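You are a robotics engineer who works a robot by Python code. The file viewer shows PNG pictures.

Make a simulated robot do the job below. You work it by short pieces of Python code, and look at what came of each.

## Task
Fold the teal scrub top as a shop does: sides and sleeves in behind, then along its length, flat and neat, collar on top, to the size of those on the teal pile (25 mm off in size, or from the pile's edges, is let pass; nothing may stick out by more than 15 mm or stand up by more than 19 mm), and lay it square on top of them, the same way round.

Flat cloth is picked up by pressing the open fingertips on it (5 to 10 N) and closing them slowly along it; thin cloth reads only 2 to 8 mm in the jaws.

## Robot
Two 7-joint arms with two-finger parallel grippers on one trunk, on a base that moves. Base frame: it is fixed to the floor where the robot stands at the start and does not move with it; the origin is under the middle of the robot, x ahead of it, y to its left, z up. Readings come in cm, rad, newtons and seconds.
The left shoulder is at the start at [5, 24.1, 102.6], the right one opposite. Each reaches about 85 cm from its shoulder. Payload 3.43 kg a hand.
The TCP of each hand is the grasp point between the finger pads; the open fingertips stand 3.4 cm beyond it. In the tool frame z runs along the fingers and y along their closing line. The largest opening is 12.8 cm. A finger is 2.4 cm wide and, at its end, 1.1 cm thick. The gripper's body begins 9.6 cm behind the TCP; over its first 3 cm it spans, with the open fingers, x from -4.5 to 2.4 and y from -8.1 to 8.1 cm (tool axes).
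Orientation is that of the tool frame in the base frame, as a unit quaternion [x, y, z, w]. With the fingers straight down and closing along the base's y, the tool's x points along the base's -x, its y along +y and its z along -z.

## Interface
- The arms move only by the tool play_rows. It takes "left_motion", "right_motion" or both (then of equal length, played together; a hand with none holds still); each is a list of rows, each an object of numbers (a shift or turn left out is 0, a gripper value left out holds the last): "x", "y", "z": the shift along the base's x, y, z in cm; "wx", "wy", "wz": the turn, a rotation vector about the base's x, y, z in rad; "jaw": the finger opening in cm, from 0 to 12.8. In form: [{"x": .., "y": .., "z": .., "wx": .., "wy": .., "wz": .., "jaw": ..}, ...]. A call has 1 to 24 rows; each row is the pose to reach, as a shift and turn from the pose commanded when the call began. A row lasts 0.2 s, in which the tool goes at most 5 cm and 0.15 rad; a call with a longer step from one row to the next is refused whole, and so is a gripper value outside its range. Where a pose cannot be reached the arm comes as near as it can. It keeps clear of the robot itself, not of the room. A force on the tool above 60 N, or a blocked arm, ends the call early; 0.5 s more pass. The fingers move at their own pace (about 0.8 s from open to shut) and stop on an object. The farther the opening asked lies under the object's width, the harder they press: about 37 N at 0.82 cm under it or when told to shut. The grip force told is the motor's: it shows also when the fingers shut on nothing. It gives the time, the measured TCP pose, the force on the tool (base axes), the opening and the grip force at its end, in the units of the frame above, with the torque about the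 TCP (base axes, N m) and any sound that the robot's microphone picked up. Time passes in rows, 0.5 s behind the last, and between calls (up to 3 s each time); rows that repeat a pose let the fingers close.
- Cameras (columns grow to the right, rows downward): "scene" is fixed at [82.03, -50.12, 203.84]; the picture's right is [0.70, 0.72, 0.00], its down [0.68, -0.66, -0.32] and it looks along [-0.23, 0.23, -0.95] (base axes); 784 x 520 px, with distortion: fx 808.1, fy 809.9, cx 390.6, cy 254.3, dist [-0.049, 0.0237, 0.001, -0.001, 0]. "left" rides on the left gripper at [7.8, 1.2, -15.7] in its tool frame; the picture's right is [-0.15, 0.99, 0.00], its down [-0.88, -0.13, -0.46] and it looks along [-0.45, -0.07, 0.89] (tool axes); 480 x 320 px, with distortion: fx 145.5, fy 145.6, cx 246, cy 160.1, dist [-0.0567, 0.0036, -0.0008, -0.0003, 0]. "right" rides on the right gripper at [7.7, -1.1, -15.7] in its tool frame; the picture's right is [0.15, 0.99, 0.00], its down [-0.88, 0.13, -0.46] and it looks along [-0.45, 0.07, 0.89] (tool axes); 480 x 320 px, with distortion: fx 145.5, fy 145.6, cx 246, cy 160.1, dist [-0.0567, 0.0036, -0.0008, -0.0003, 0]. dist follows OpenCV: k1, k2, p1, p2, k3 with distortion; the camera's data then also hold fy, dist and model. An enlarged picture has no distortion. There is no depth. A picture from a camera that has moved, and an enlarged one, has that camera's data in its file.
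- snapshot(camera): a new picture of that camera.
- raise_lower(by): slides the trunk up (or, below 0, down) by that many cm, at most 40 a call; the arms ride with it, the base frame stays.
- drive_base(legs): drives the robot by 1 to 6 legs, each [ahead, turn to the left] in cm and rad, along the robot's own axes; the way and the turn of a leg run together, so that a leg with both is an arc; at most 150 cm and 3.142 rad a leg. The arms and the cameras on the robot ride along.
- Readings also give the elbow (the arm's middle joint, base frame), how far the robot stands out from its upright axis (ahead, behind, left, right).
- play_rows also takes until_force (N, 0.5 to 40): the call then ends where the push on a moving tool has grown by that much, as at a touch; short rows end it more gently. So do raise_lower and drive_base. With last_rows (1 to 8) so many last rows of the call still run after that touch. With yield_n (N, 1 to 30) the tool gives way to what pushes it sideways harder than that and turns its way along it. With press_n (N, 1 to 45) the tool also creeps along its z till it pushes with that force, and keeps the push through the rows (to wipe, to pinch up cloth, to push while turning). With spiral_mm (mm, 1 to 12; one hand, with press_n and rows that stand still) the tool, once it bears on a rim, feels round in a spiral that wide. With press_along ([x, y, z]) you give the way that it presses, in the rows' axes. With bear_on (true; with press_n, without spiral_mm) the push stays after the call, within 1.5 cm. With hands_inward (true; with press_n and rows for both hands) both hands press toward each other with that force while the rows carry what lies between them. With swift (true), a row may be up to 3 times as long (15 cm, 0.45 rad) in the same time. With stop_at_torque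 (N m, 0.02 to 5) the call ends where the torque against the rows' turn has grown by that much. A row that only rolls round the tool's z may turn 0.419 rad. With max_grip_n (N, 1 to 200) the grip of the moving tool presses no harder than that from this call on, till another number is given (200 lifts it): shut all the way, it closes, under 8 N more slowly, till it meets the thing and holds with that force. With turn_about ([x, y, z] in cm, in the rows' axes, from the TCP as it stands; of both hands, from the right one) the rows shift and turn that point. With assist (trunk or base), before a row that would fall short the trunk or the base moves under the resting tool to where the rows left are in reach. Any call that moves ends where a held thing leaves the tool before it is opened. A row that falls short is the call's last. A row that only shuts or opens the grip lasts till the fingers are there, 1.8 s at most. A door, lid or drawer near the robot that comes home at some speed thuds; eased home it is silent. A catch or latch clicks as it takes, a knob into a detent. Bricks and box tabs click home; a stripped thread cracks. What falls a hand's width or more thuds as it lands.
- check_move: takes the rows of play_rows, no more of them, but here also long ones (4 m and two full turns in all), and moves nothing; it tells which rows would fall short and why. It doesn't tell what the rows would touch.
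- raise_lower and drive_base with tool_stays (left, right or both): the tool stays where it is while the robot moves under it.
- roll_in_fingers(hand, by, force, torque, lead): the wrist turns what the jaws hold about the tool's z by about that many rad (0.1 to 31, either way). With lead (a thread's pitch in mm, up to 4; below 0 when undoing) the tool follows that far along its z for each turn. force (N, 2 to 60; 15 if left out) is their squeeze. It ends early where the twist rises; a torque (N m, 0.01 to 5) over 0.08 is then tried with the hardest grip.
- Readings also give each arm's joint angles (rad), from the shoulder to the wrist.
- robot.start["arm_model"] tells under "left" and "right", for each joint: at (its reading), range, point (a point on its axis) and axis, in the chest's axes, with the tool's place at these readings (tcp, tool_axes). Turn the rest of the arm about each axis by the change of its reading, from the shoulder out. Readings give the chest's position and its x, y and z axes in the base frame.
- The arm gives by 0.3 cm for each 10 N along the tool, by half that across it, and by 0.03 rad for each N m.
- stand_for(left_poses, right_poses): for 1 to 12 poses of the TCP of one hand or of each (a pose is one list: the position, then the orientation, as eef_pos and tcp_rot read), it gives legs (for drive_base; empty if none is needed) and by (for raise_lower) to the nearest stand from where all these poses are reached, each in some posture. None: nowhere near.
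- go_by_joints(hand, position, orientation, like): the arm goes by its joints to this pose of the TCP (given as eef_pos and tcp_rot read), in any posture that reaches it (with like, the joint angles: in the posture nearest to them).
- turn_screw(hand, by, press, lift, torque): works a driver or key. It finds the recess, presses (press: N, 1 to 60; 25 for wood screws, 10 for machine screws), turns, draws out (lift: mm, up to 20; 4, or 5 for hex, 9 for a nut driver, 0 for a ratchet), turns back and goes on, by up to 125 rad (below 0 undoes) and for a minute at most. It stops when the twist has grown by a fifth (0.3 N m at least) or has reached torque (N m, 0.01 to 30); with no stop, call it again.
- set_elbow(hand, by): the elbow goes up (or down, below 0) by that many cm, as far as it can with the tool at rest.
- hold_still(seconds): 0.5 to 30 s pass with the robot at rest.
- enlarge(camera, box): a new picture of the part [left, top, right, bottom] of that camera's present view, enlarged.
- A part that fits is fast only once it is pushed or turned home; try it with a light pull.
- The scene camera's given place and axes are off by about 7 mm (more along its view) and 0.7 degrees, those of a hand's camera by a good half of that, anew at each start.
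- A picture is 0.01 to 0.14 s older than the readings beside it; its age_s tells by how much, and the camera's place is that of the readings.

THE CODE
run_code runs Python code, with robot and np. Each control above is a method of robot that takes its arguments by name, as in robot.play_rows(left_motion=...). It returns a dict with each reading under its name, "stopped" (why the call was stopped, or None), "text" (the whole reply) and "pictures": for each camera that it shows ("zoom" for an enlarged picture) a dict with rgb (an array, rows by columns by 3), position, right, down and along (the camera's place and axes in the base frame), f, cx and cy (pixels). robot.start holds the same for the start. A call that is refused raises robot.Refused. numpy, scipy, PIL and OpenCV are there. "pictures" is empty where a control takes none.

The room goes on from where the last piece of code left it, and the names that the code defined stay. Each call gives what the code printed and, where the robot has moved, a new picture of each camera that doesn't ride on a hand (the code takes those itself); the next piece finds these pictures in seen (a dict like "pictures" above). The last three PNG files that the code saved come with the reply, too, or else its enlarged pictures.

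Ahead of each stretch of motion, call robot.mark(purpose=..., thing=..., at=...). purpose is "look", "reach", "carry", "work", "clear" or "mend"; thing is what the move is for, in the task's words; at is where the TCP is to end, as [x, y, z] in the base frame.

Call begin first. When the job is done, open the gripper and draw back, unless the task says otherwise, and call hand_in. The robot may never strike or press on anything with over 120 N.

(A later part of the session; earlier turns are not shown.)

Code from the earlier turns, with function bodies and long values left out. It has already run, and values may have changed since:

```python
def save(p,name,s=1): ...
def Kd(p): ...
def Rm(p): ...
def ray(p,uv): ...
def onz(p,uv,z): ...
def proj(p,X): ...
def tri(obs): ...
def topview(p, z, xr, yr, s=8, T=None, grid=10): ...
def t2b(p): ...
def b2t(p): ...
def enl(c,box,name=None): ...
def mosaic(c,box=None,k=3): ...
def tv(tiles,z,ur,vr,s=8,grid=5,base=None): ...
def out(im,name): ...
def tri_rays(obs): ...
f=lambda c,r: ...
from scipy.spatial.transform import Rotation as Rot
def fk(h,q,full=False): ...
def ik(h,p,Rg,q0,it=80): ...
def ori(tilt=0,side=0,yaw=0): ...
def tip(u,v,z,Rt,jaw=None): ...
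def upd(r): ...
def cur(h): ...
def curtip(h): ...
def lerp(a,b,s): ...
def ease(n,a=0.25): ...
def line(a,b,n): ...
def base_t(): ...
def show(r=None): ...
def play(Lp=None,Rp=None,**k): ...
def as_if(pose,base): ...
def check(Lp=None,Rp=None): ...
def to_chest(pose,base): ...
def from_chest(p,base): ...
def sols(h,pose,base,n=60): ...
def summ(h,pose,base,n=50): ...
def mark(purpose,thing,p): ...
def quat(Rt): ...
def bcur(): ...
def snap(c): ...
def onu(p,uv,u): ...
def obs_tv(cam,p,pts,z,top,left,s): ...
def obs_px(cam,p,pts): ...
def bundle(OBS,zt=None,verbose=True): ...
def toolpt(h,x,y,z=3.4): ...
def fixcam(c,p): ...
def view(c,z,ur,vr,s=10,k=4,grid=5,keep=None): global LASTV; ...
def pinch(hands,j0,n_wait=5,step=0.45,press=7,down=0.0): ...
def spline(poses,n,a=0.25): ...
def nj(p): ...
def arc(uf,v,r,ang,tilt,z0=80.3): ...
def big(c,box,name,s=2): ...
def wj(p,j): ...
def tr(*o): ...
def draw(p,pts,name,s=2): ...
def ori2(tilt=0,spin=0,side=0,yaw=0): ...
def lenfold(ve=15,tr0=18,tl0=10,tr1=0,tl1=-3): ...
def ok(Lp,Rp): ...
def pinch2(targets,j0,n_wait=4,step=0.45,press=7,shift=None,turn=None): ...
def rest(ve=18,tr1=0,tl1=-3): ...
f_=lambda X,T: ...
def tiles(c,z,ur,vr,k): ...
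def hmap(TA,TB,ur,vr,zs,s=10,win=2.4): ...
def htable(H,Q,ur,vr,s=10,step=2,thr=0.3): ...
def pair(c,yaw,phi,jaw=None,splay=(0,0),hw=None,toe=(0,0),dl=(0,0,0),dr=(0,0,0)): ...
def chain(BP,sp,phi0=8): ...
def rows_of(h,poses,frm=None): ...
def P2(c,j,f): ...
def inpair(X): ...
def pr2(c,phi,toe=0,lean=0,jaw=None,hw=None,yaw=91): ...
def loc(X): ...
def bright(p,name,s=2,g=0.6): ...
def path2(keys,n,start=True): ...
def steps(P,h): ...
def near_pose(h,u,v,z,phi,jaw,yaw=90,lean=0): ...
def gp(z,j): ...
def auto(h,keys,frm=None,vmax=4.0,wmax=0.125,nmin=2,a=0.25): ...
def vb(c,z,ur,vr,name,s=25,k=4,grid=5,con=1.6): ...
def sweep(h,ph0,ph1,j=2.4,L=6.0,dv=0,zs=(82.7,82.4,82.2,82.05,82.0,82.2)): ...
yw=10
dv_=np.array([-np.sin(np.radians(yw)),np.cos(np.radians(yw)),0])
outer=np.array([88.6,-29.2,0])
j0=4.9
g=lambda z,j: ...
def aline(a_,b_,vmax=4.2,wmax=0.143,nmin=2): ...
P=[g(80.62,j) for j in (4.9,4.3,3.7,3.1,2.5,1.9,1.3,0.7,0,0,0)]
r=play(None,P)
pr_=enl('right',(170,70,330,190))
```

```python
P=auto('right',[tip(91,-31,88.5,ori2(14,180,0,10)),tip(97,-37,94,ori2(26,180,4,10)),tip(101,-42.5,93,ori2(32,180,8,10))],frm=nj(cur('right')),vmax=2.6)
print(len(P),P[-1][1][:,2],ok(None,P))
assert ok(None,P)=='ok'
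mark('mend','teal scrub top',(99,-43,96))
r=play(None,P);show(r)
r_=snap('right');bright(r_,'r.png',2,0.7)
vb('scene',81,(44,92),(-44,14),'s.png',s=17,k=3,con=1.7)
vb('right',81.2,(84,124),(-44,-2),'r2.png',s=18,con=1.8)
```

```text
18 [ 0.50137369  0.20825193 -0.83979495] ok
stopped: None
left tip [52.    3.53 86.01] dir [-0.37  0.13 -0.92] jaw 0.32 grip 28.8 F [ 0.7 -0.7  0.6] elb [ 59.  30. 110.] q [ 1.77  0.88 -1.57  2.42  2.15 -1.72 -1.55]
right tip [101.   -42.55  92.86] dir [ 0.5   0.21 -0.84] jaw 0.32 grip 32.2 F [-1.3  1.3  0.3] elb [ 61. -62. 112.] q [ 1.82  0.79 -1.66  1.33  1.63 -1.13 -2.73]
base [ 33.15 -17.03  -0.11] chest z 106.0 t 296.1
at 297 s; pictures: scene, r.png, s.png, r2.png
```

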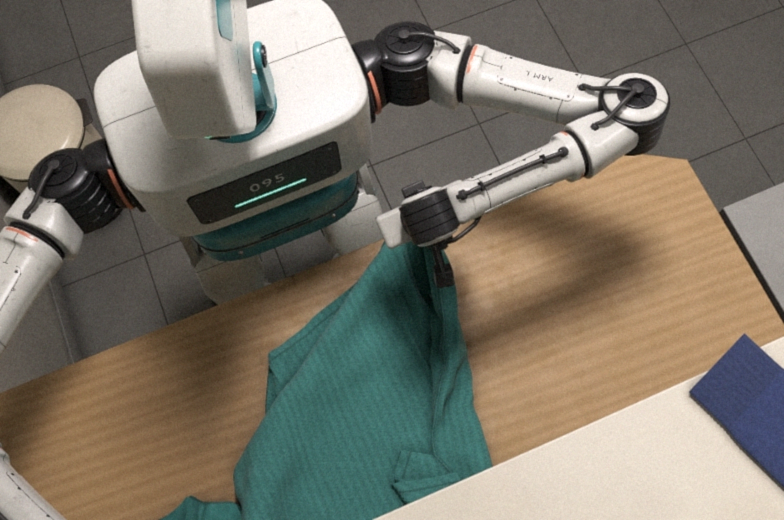

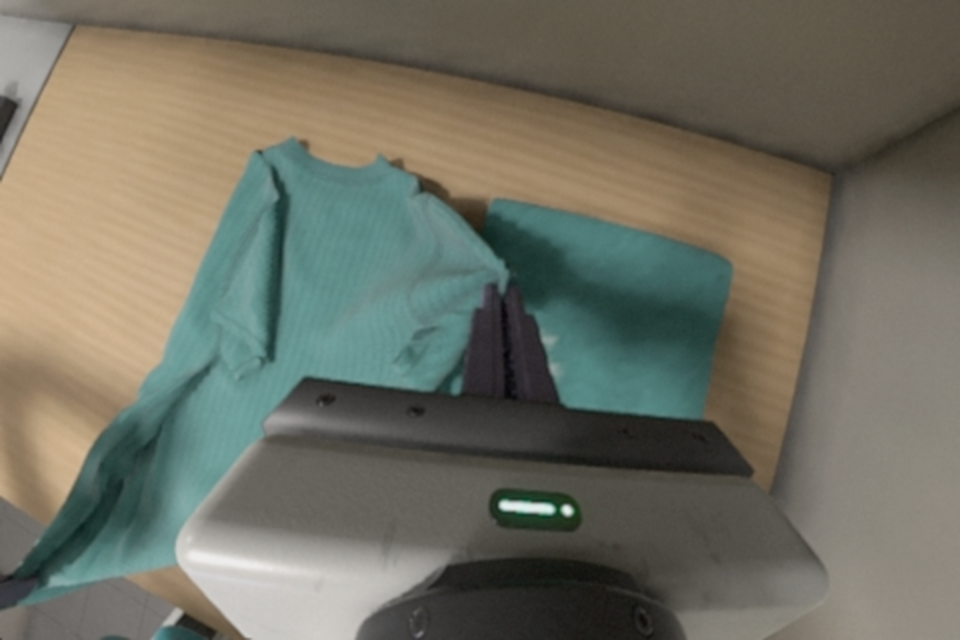

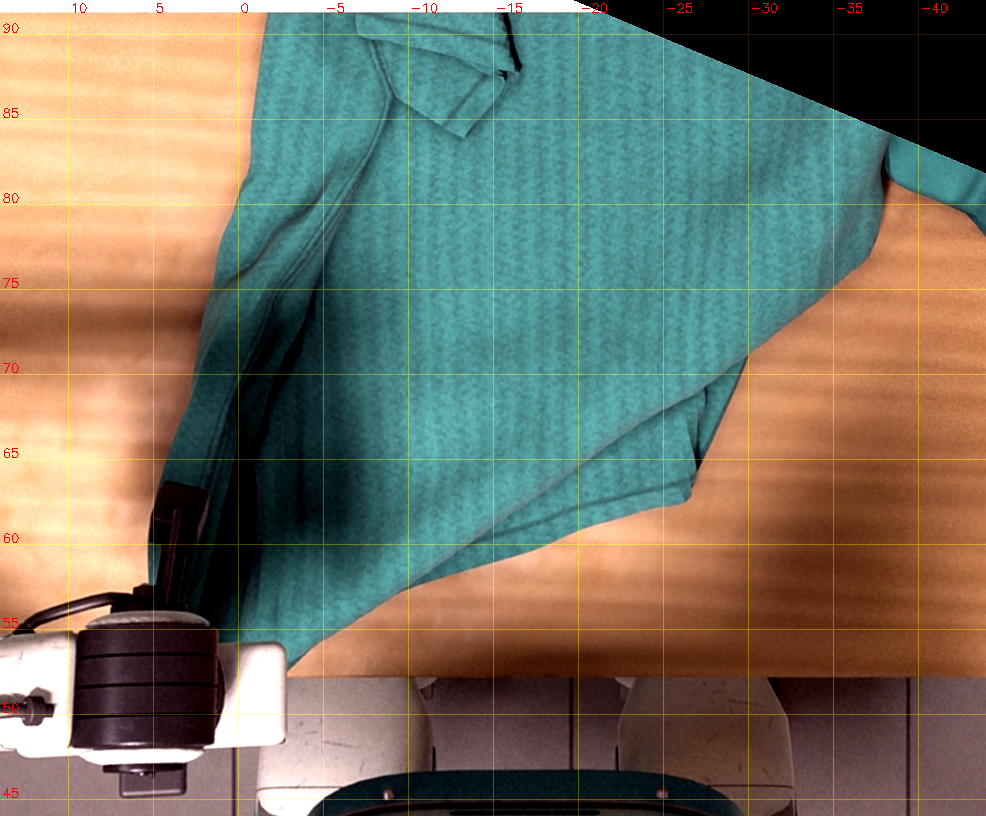

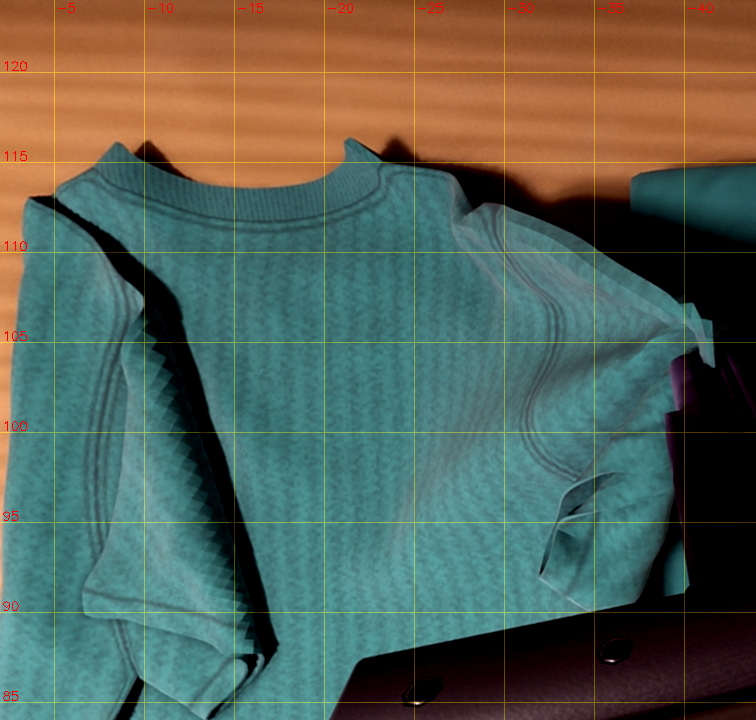

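```python
pr_=enl('right',(170,70,290,205));bright(pr_,'r.png',2.2,0.7)
vb('scene',83,(70,92),(-46,-20),'s.png',s=30,k=2,con=2,grid=2)
```

```text
at 297 s; pictures: r.png, s.png
```

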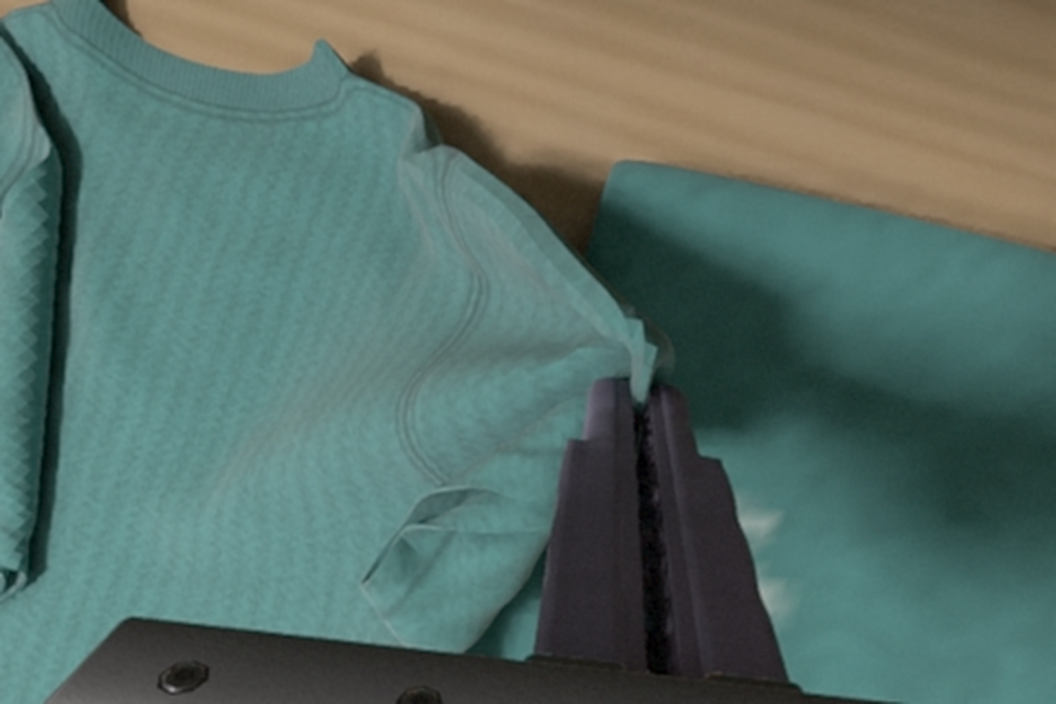

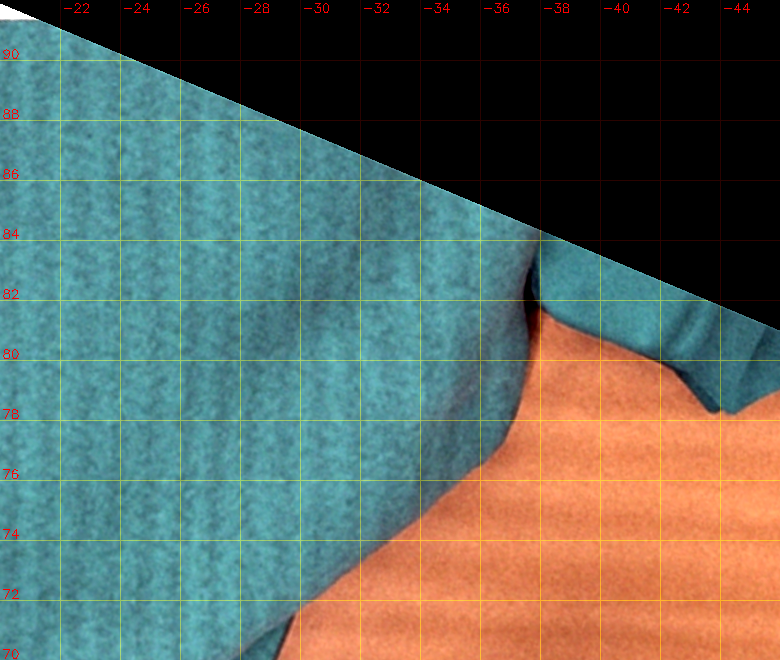

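```python
P=auto('right',[tip(99.5,-33,97.7,ori2(34,180,3,0)),tip(98.3,-21,96.3,ori2(32,180,0,-10)),tip(97.9,-12.2,87.5,ori2(28,180,0,-15)),tip(97.8,-10.6,83.6,ori2(26,180,0,-15))],frm=nj(cur('right')),vmax=2.9)
print(len(P),ok(None,P))
assert ok(None,P)=='ok' and len(P)<=24
mark('mend','teal scrub top',(96.4,-10.3,86.6))
r=play(None,P);show(r)
r_=snap('right');bright(r_,'r.png',2,0.7)
vb('scene',81,(44,92),(-44,14),'s.png',s=17,k=3,con=1.7)
vb('right',81.2,(80,122),(-40,2),'r2.png',s=18,con=1.8)
```

```text
Traceback (most recent call last):
  File "code134", line 2, in <module>
    print(len(P),ok(None,P))
                 ~~^^^^^^^^
  File "code45", line 6, in ok
    r=robot.check_move(**a);t=r['text']
Refused: the rows must be a list of 1 to 24 entries
at 297 s; pictures: none, as the robot has not moved
```

```python
P=spline([nj(cur('right')),tip(99.5,-33,97.7,ori2(34,180,3,0)),tip(98.3,-21,96.3,ori2(32,180,0,-10)),tip(97.8,-10.6,83.6,ori2(26,180,0,-15))],24)
P=[(p[0],p[1],None) for p in P]
print(steps(P,'right'),ok(None,P));print(np.round([p[0]+3.4*p[1][:,2] for p in P[12::2]],1))
assert ok(None,P)=='ok'
mark('mend','teal scrub top',(96.4,-10.3,86.6))
r=play(None,P);show(r)
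r_=snap('right');bright(r_,'r.png',2,0.7)
vb('scene',81,(44,92),(-44,14),'s.png',s=17,k=3,con=1.7)
vb('right',81.2,(80,122),(-40,2),'r2.png',s=18,con=1.8)
```

```text
(np.float64(2.72), np.float64(0.034)) ok
[[ 98.6 -25.   97. ]
 [ 98.3 -21.   96.3]
 [ 98.1 -17.4  94.1]
 [ 97.9 -14.1  89.8]
 [ 97.8 -11.9  86. ]
 [ 97.8 -10.8  84.1]]
stopped: None
left tip [52.01  3.53 86.01] dir [-0.37  0.13 -0.92] jaw 0.32 grip 28.5 F [-0.5 -0.4  0. ] elb [ 59.  30. 110.] q [ 1.77  0.88 -1.57  2.42  2.15 -1.72 -1.55]
right tip [ 97.78 -10.6   83.62] dir [ 0.42 -0.11 -0.9 ] jaw 0.32 grip 32.2 F [-2.1 -0.8  0.5] elb [ 68. -31. 110.] q [ 1.72 -0.26 -1.83  0.73  1.45 -1.34 -1.84]
base [ 33.15 -17.03  -0.11] chest z 105.92 t 301.8
at 302 s; pictures: scene, r.png, s.png, r2.png
```

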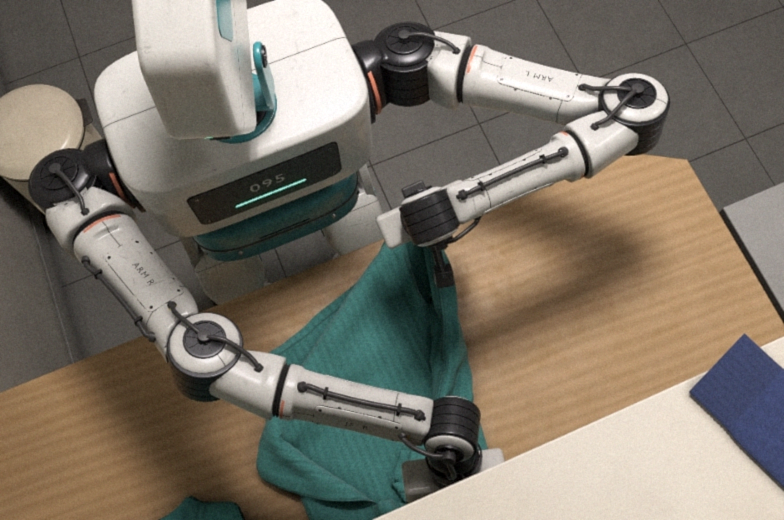

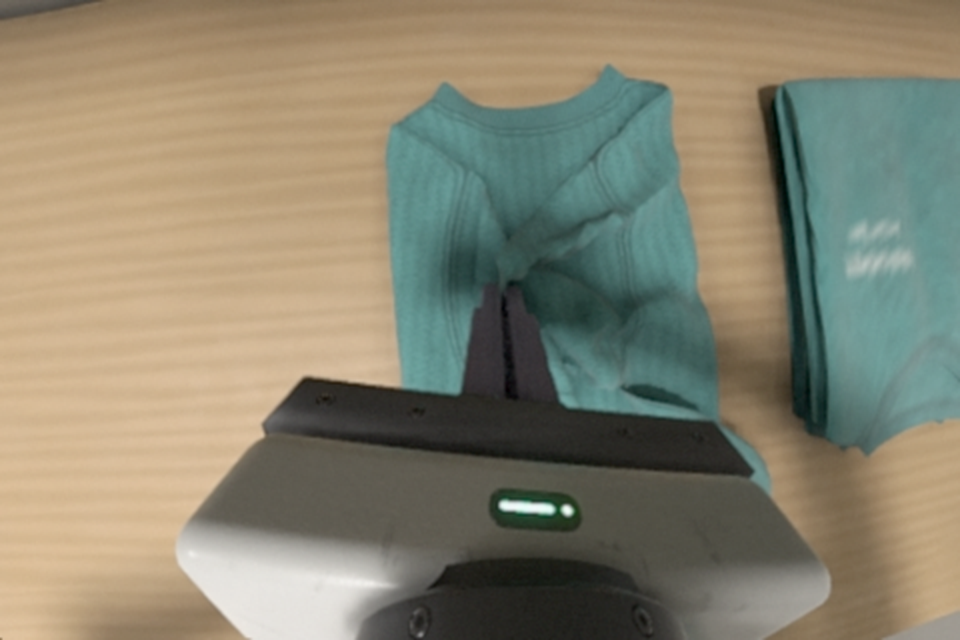

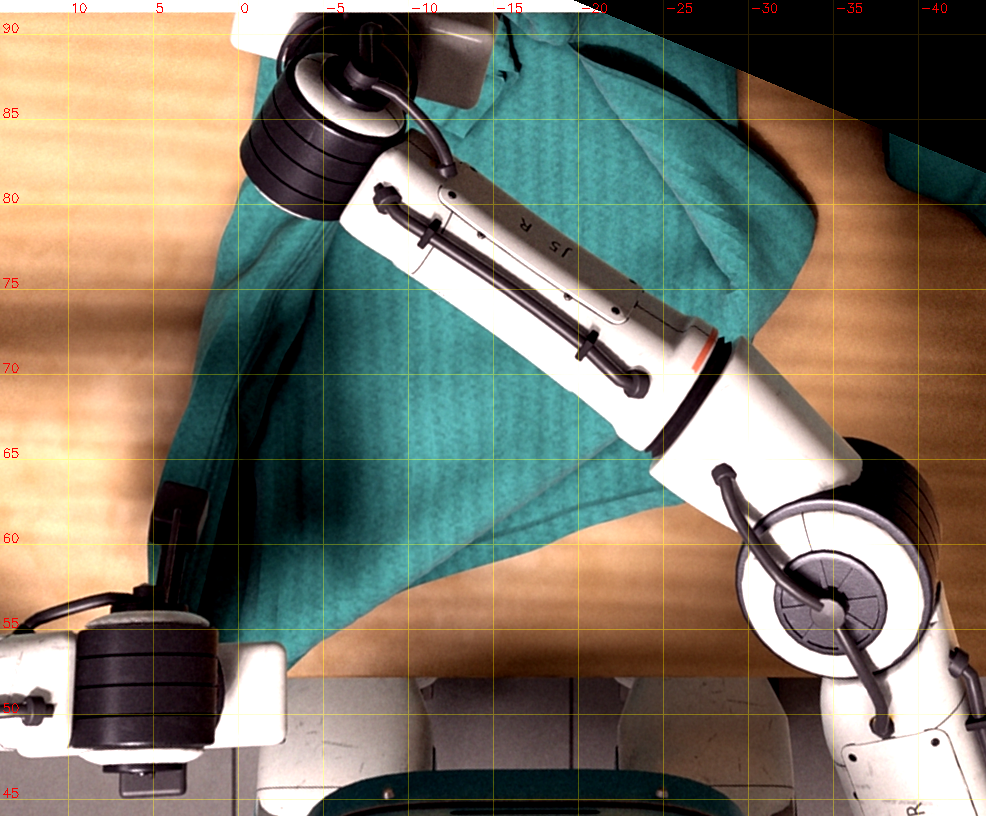

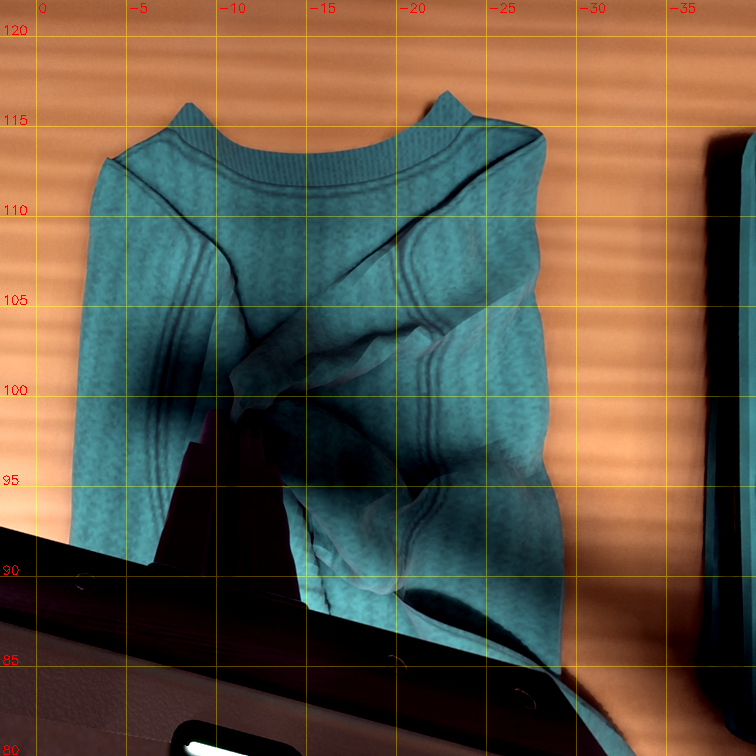

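```python
Rf=ori2(18,180,0,0)
P=spline([nj(cur('right')),tip(96.5,-13.5,88,ori2(24,180,0,-10)),tip(94.3,-18.5,87,ori2(20,180,0,-3)),tip(93.5,-20.8,83.2,Rf)],12)
P=[nj(p) for p in P]
print(steps(P,'right'),ok(None,P))
mark('mend','teal scrub top',(92.5,-20.8,86.4))
r=play(None,P);show(r)
pr_=enl('right',(170,40,350,205));bright(pr_,'r.png',2.2,0.7)
vb('right',81.2,(80,122),(-40,2),'r2.png',s=18,con=1.8)
```

```text
(np.float64(2.06), np.float64(0.052)) ok
stopped: None
left tip [52.01  3.53 86.01] dir [-0.37  0.13 -0.92] jaw 0.32 grip 28.2 F [-0.2 -0.3  0. ] elb [ 59.  30. 110.] q [ 1.77  0.88 -1.57  2.42  2.15 -1.72 -1.55]
right tip [ 93.51 -20.82  83.17] dir [ 0.31 -0.   -0.95] jaw 0.32 grip 32.4 F [-2.  -0.7  1.6] elb [ 69. -46. 111.] q [ 1.76  0.22 -1.77  1.3   1.51 -1.33 -2.04]
base [ 33.15 -17.03  -0.11] chest z 105.94 t 304.5
at 305 s; pictures: scene, r.png, r2.png
```

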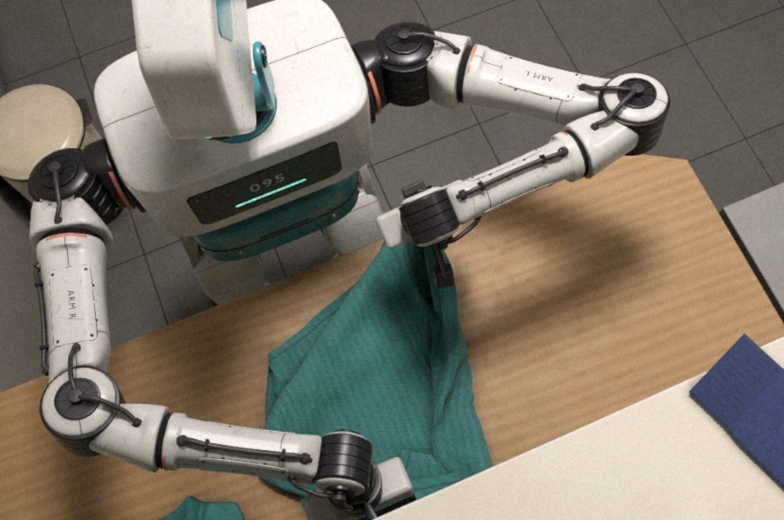

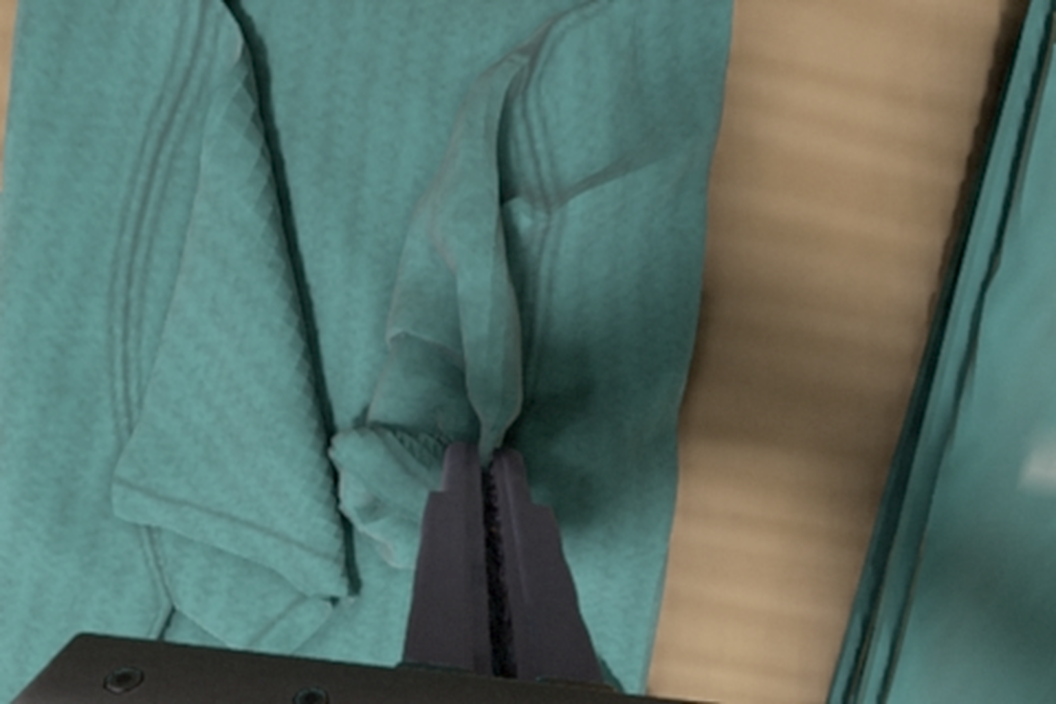

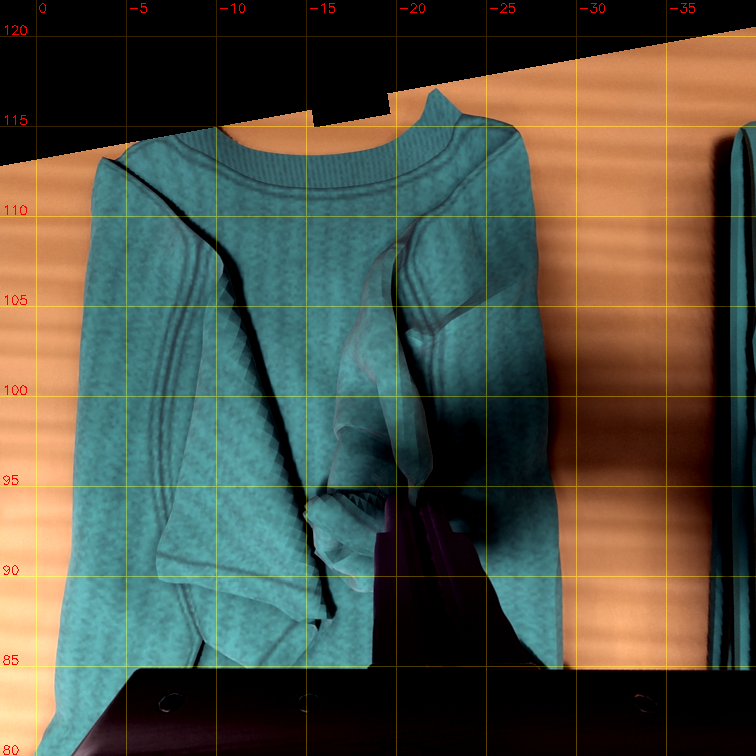

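```python
def side_pose(u,v,z,j,R_,sgn):
    """inner edge of the finger on side sgn (+1 left,-1 right) at u,v,z"""
    y=R_[:,1]*np.sign(R_[1,1]);return tip(*(np.array([u,v,z])-sgn*y*j/2),R_,j)
P=[side_pose(92.8,-20.9,82.9,0.3,Rf,1)];P[0]=nj(P[0])
P+=[side_pose(92.2,-20.9,82.7,j,Rf,1) for j in (1.6,2.6,2.6,2.6)]
P+=[side_pose(u,v,z,2.6,Rf,1) for u,v,z in [(92.1,-21.6,82.55),(91.9,-22.7,82.4),(91.7,-24,82.3),(91.5,-25.3,82.25),(91.3,-26.3,82.6)]]
P+=auto('right',[tip(90,-28.5,88,Rf,3),tip(84,-28,97,ori2(16,180,0,0),4)],frm=P[-1],vmax=3.6)
print(len(P),steps(P,'right'),ok(None,P))
mark('mend','teal scrub top',(83,-28,100))
r=play(None,P);show(r)
pr_=enl('right',(150,40,330,190));bright(pr_,'r.png',2.2,0.7)
vb('right',81.2,(76,122),(-40,2),'r2.png',s=18,con=1.8)
vb('scene',81,(44,92),(-44,14),'s.png',s=17,k=3,con=1.7)
```

```text
19 (np.float64(3.37), np.float64(0.012)) ok
stopped: None
left tip [52.    3.54 86.  ] dir [-0.37  0.13 -0.92] jaw 0.32 grip 28.4 F [-0.5 -0.4  0.4] elb [ 59.  30. 110.] q [ 1.77  0.88 -1.57  2.42  2.15 -1.72 -1.55]
right tip [ 83.96 -27.98  97.07] dir [ 0.28  0.   -0.96] jaw 4.02 grip 0.3 F [-0.5 -0.6  0.9] elb [ 63. -55. 119.] q [ 2.05  0.52 -1.64  1.69  1.74 -1.57 -1.99]
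base [ 33.15 -17.03  -0.11] chest z 106.02 t 308.8
at 309 s; pictures: scene, r.png, r2.png, s.png
```

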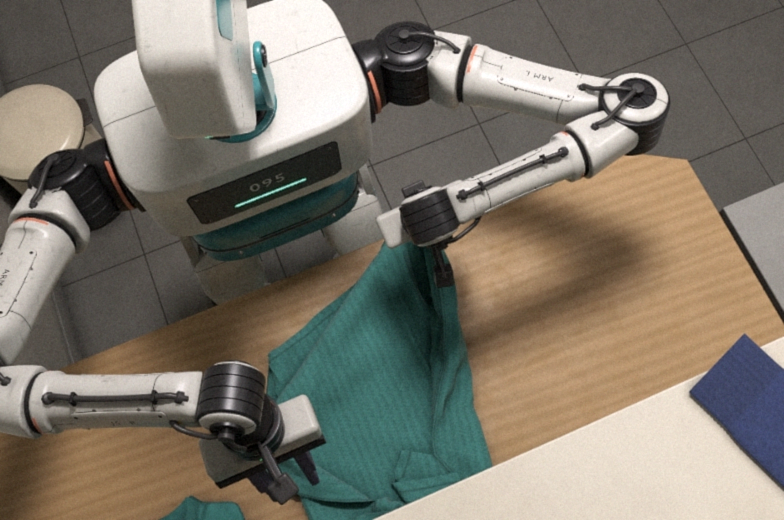

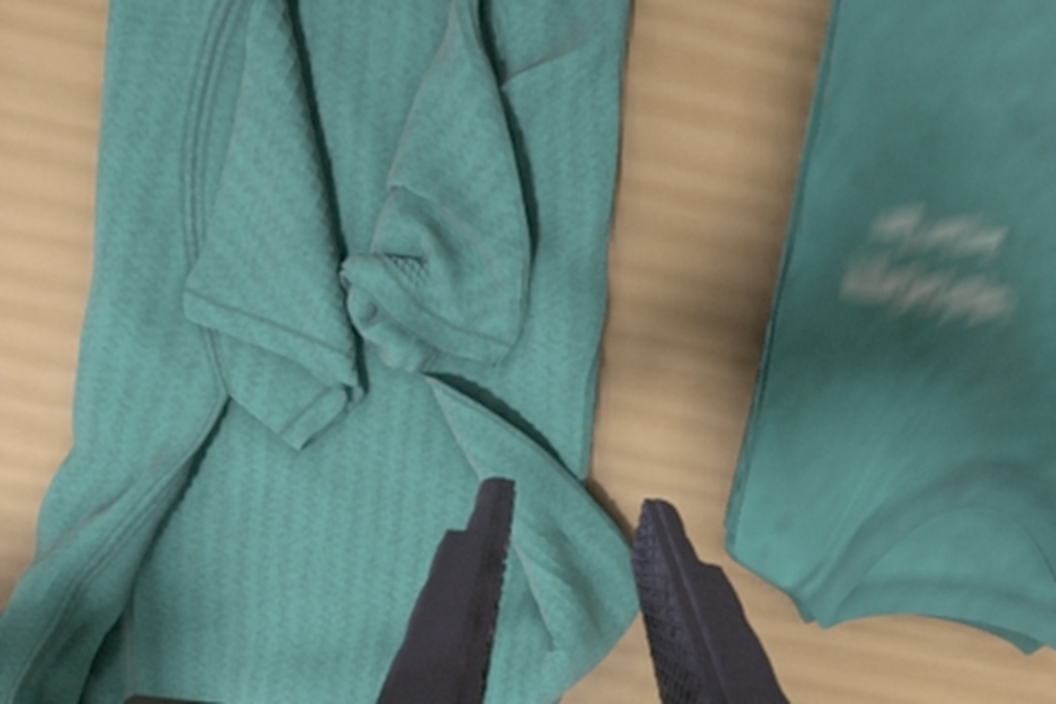

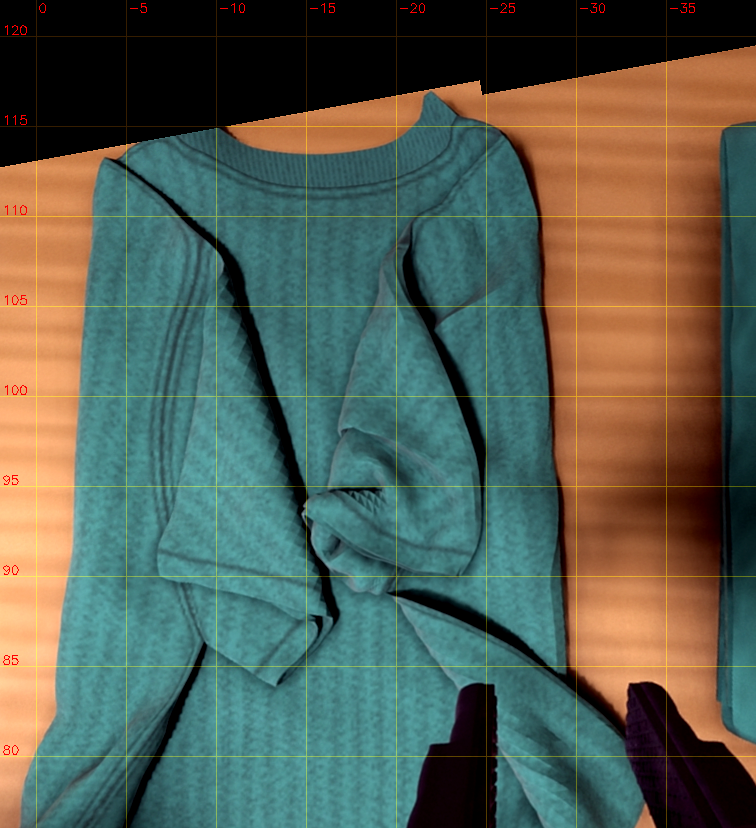

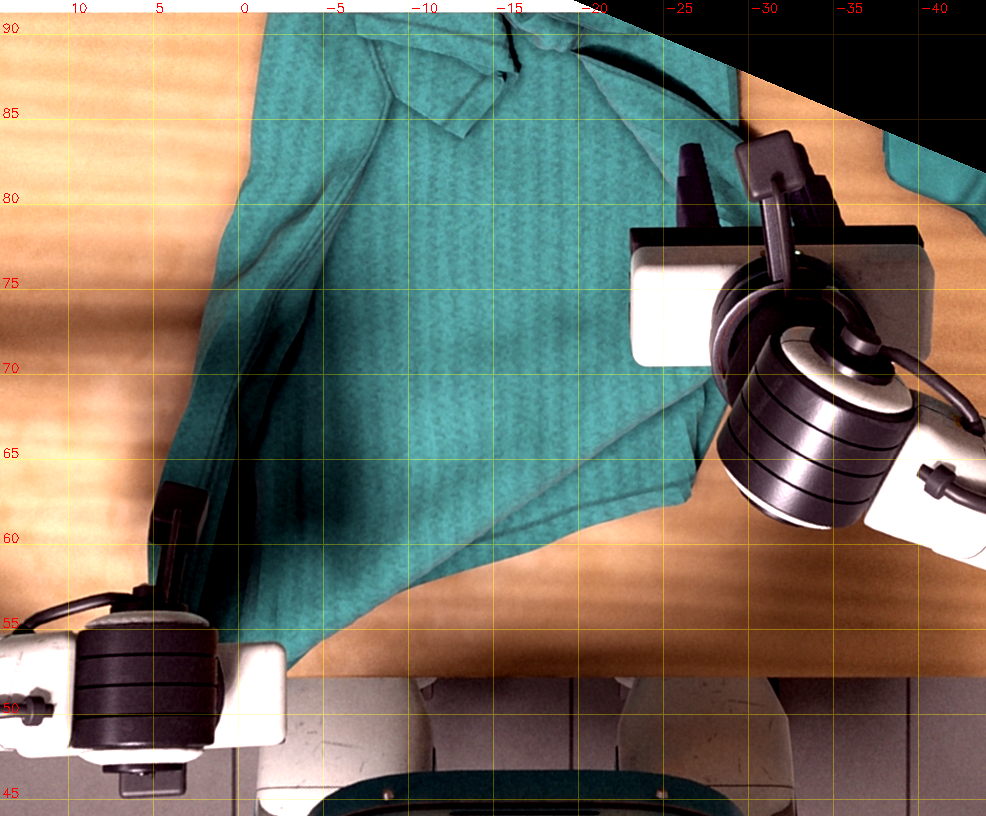

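```python
mark('mend','teal scrub top',(67,-28,100))
r=upd(robot.drive_base(legs=[[-16,0]],tool_stays='left'));show(r)
vb('right',80.8,(50,92),(-40,-6),'r2.png',s=22,con=1.8)
vb('scene',81,(44,92),(-44,14),'s.png',s=17,k=3,con=1.7)
```

```text
stopped: None
left tip [51.45  3.64 86.  ] dir [-0.37  0.13 -0.92] jaw 0.32 grip 28.4 F [-0.5 -1.1  1.1] elb [ 46.  26. 109.] q [ 1.72  0.71 -1.6   1.82  1.99 -1.89 -1.96]
right tip [ 67.53 -27.85  97.  ] dir [ 0.28  0.01 -0.96] jaw 4.02 grip 0.0 F [-0.7 -0.9 -0.8] elb [ 47. -55. 118.] q [ 2.05  0.52 -1.64  1.68  1.74 -1.57 -1.99]
base [ 16.76 -16.83   0.29] chest z 105.9 t 312.8
at 313 s; pictures: scene, r2.png, s.png
```

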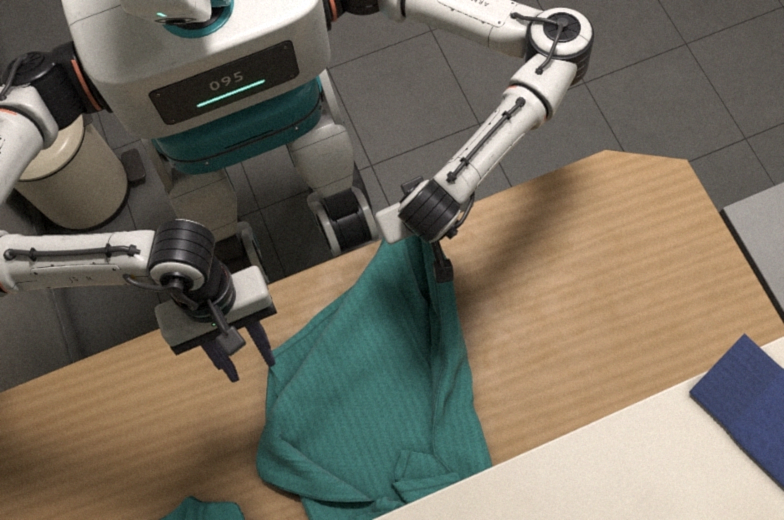

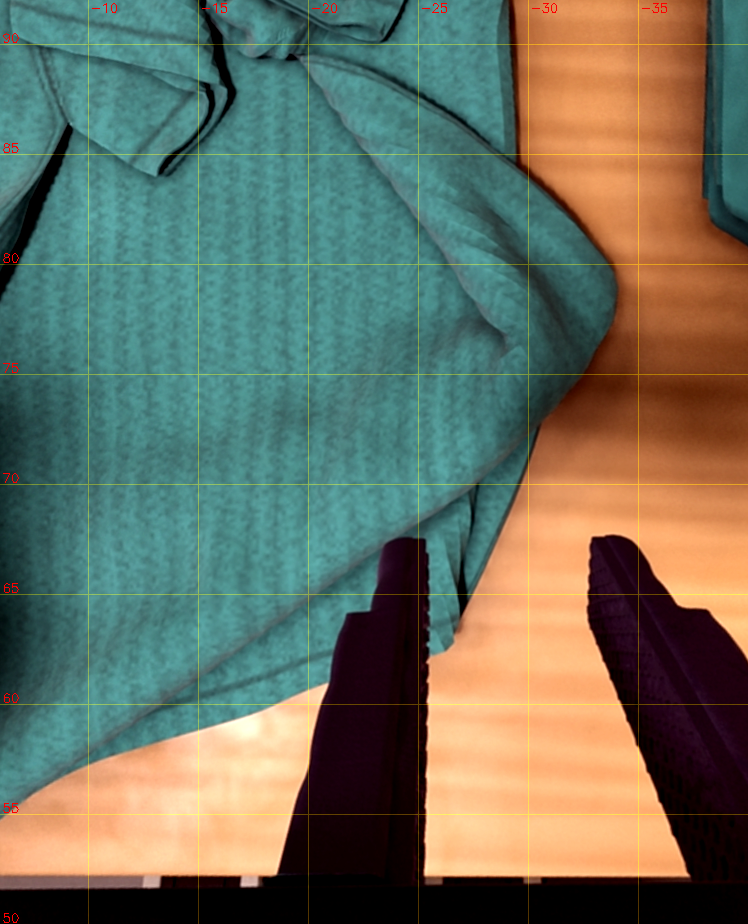

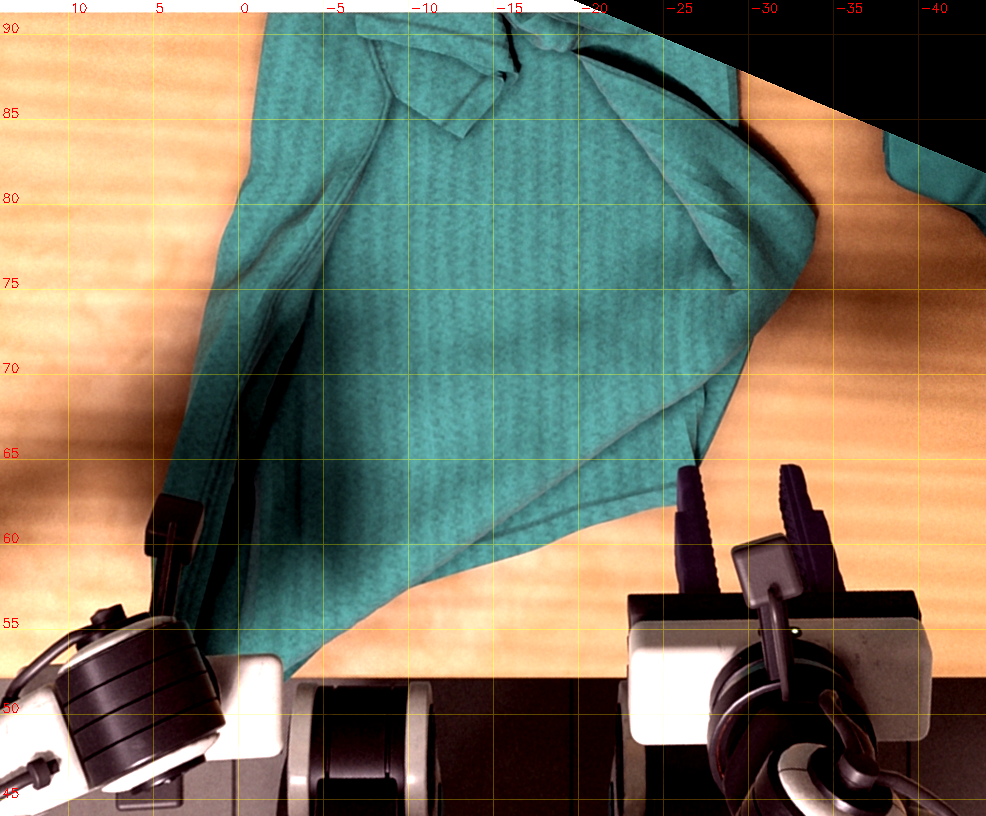

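```python
j0=4.6
g=lambda z:tip(62.7,-21.4,z,ori2(0,180,0,14),j0)
P=aline(cur('right'),g(81.8),vmax=3.5)
print(len(P),steps(P,'right'),ok(None,P))
mark('mend','teal scrub top',(62.7,-21.4,83.7))
r=play(None,P)
r=pinch2({'right':g(80.5)},j0,n_wait=4,step=0.5,press=6);show(r)
r_=snap('right');bright(r_,'r.png',2,0.8)
```

```text
6 (np.float64(3.31), np.float64(0.072)) ok
stopped: None
left tip [51.4   3.63 86.03] dir [-0.37  0.13 -0.92] jaw 0.32 grip 27.7 F [-0.2 -0.9  0.6] elb [ 46.  26. 109.] q [ 1.72  0.71 -1.6   1.82  1.99 -1.89 -1.96]
right tip [ 62.77 -21.46  80.38] dir [ 0.01 -0.   -1.  ] jaw 0.23 grip 37.1 F [-1.5 -0.8  5.1] elb [ 52. -49. 110.] q [ 1.73  0.34 -1.73  1.61  1.71 -1.46 -2.12]
base [ 16.75 -16.83   0.29] chest z 105.86 t 318.2
at 318 s; pictures: scene, r.png
```

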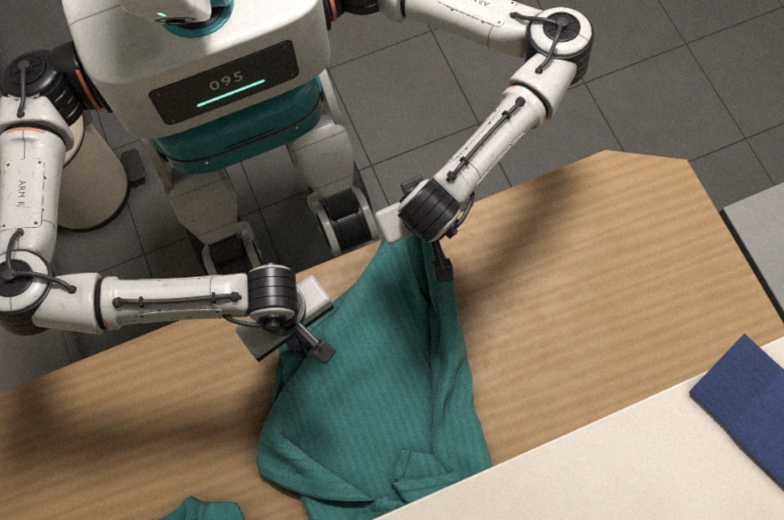

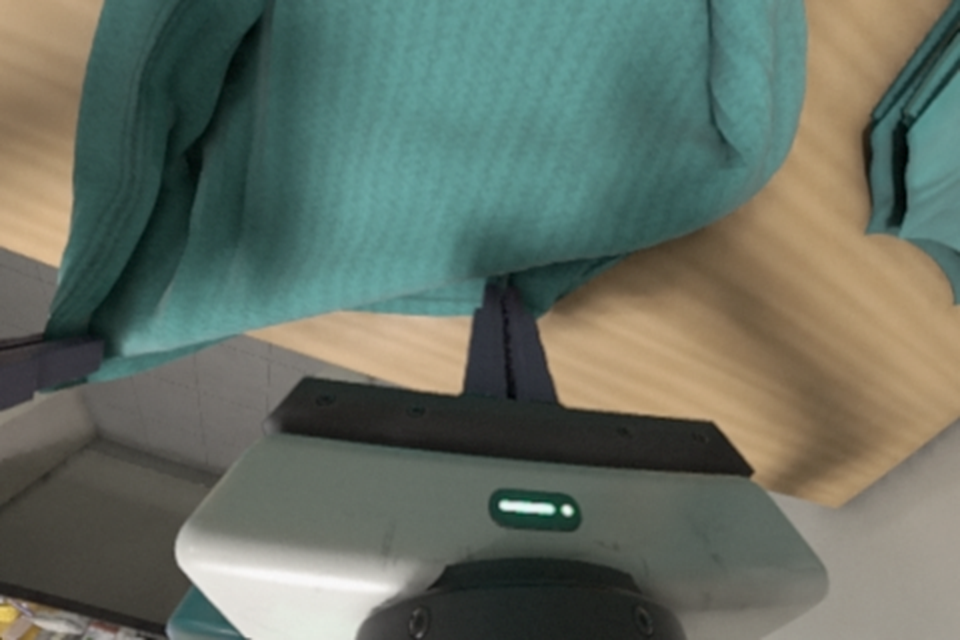

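```python
b=spline([nj(cur('right')),tip(59,-22.5,89,ori2(-5,180,0,8)),tip(56.5,-28,99,ori2(-10,180,-15,0))],14)
a=spline([nj(cur('left')),tip(53,2,89,ori2(-18,180,6,0)),tip(55,-3,95,ori2(-12,180,8,0))],14)
print(steps(a,'left'),steps(b,'right'),b[-1][1][:,2],ok(a,b))
assert ok(a,b)=='ok'
mark('mend','teal scrub top',(57,-27,102))
r=play(a,b);show(r)
r_=snap('right');bright(r_,'r.png',2,0.8)
l=snap('left');bright(l,'l.png',2,0.8)
vb('scene',81,(44,92),(-44,14),'s.png',s=17,k=3,con=1.7)
```

```text
(np.float64(1.67), np.float64(0.022)) (np.float64(2.13), np.float64(0.07)) [-0.17364818 -0.254887   -0.95125124] ok
stopped: None
left tip [55.02 -3.02 95.  ] dir [-0.21  0.14 -0.97] jaw 0.32 grip 28.1 F [-0.4  0.  -0.2] elb [ 47.  20. 118.] q [ 2.04  0.48 -1.7   1.66  2.13 -1.84 -1.94]
right tip [ 56.44 -27.93  98.61] dir [-0.18 -0.25 -0.95] jaw 0.23 grip 37.7 F [-0.3 -0.4 -1.8] elb [ 47. -48. 123.] q [ 2.19  0.28 -1.82  1.48  2.22 -1.87 -1.98]
base [ 16.75 -16.83   0.29] chest z 105.98 t 321.6
at 322 s; pictures: scene, r.png, l.png, s.png
```

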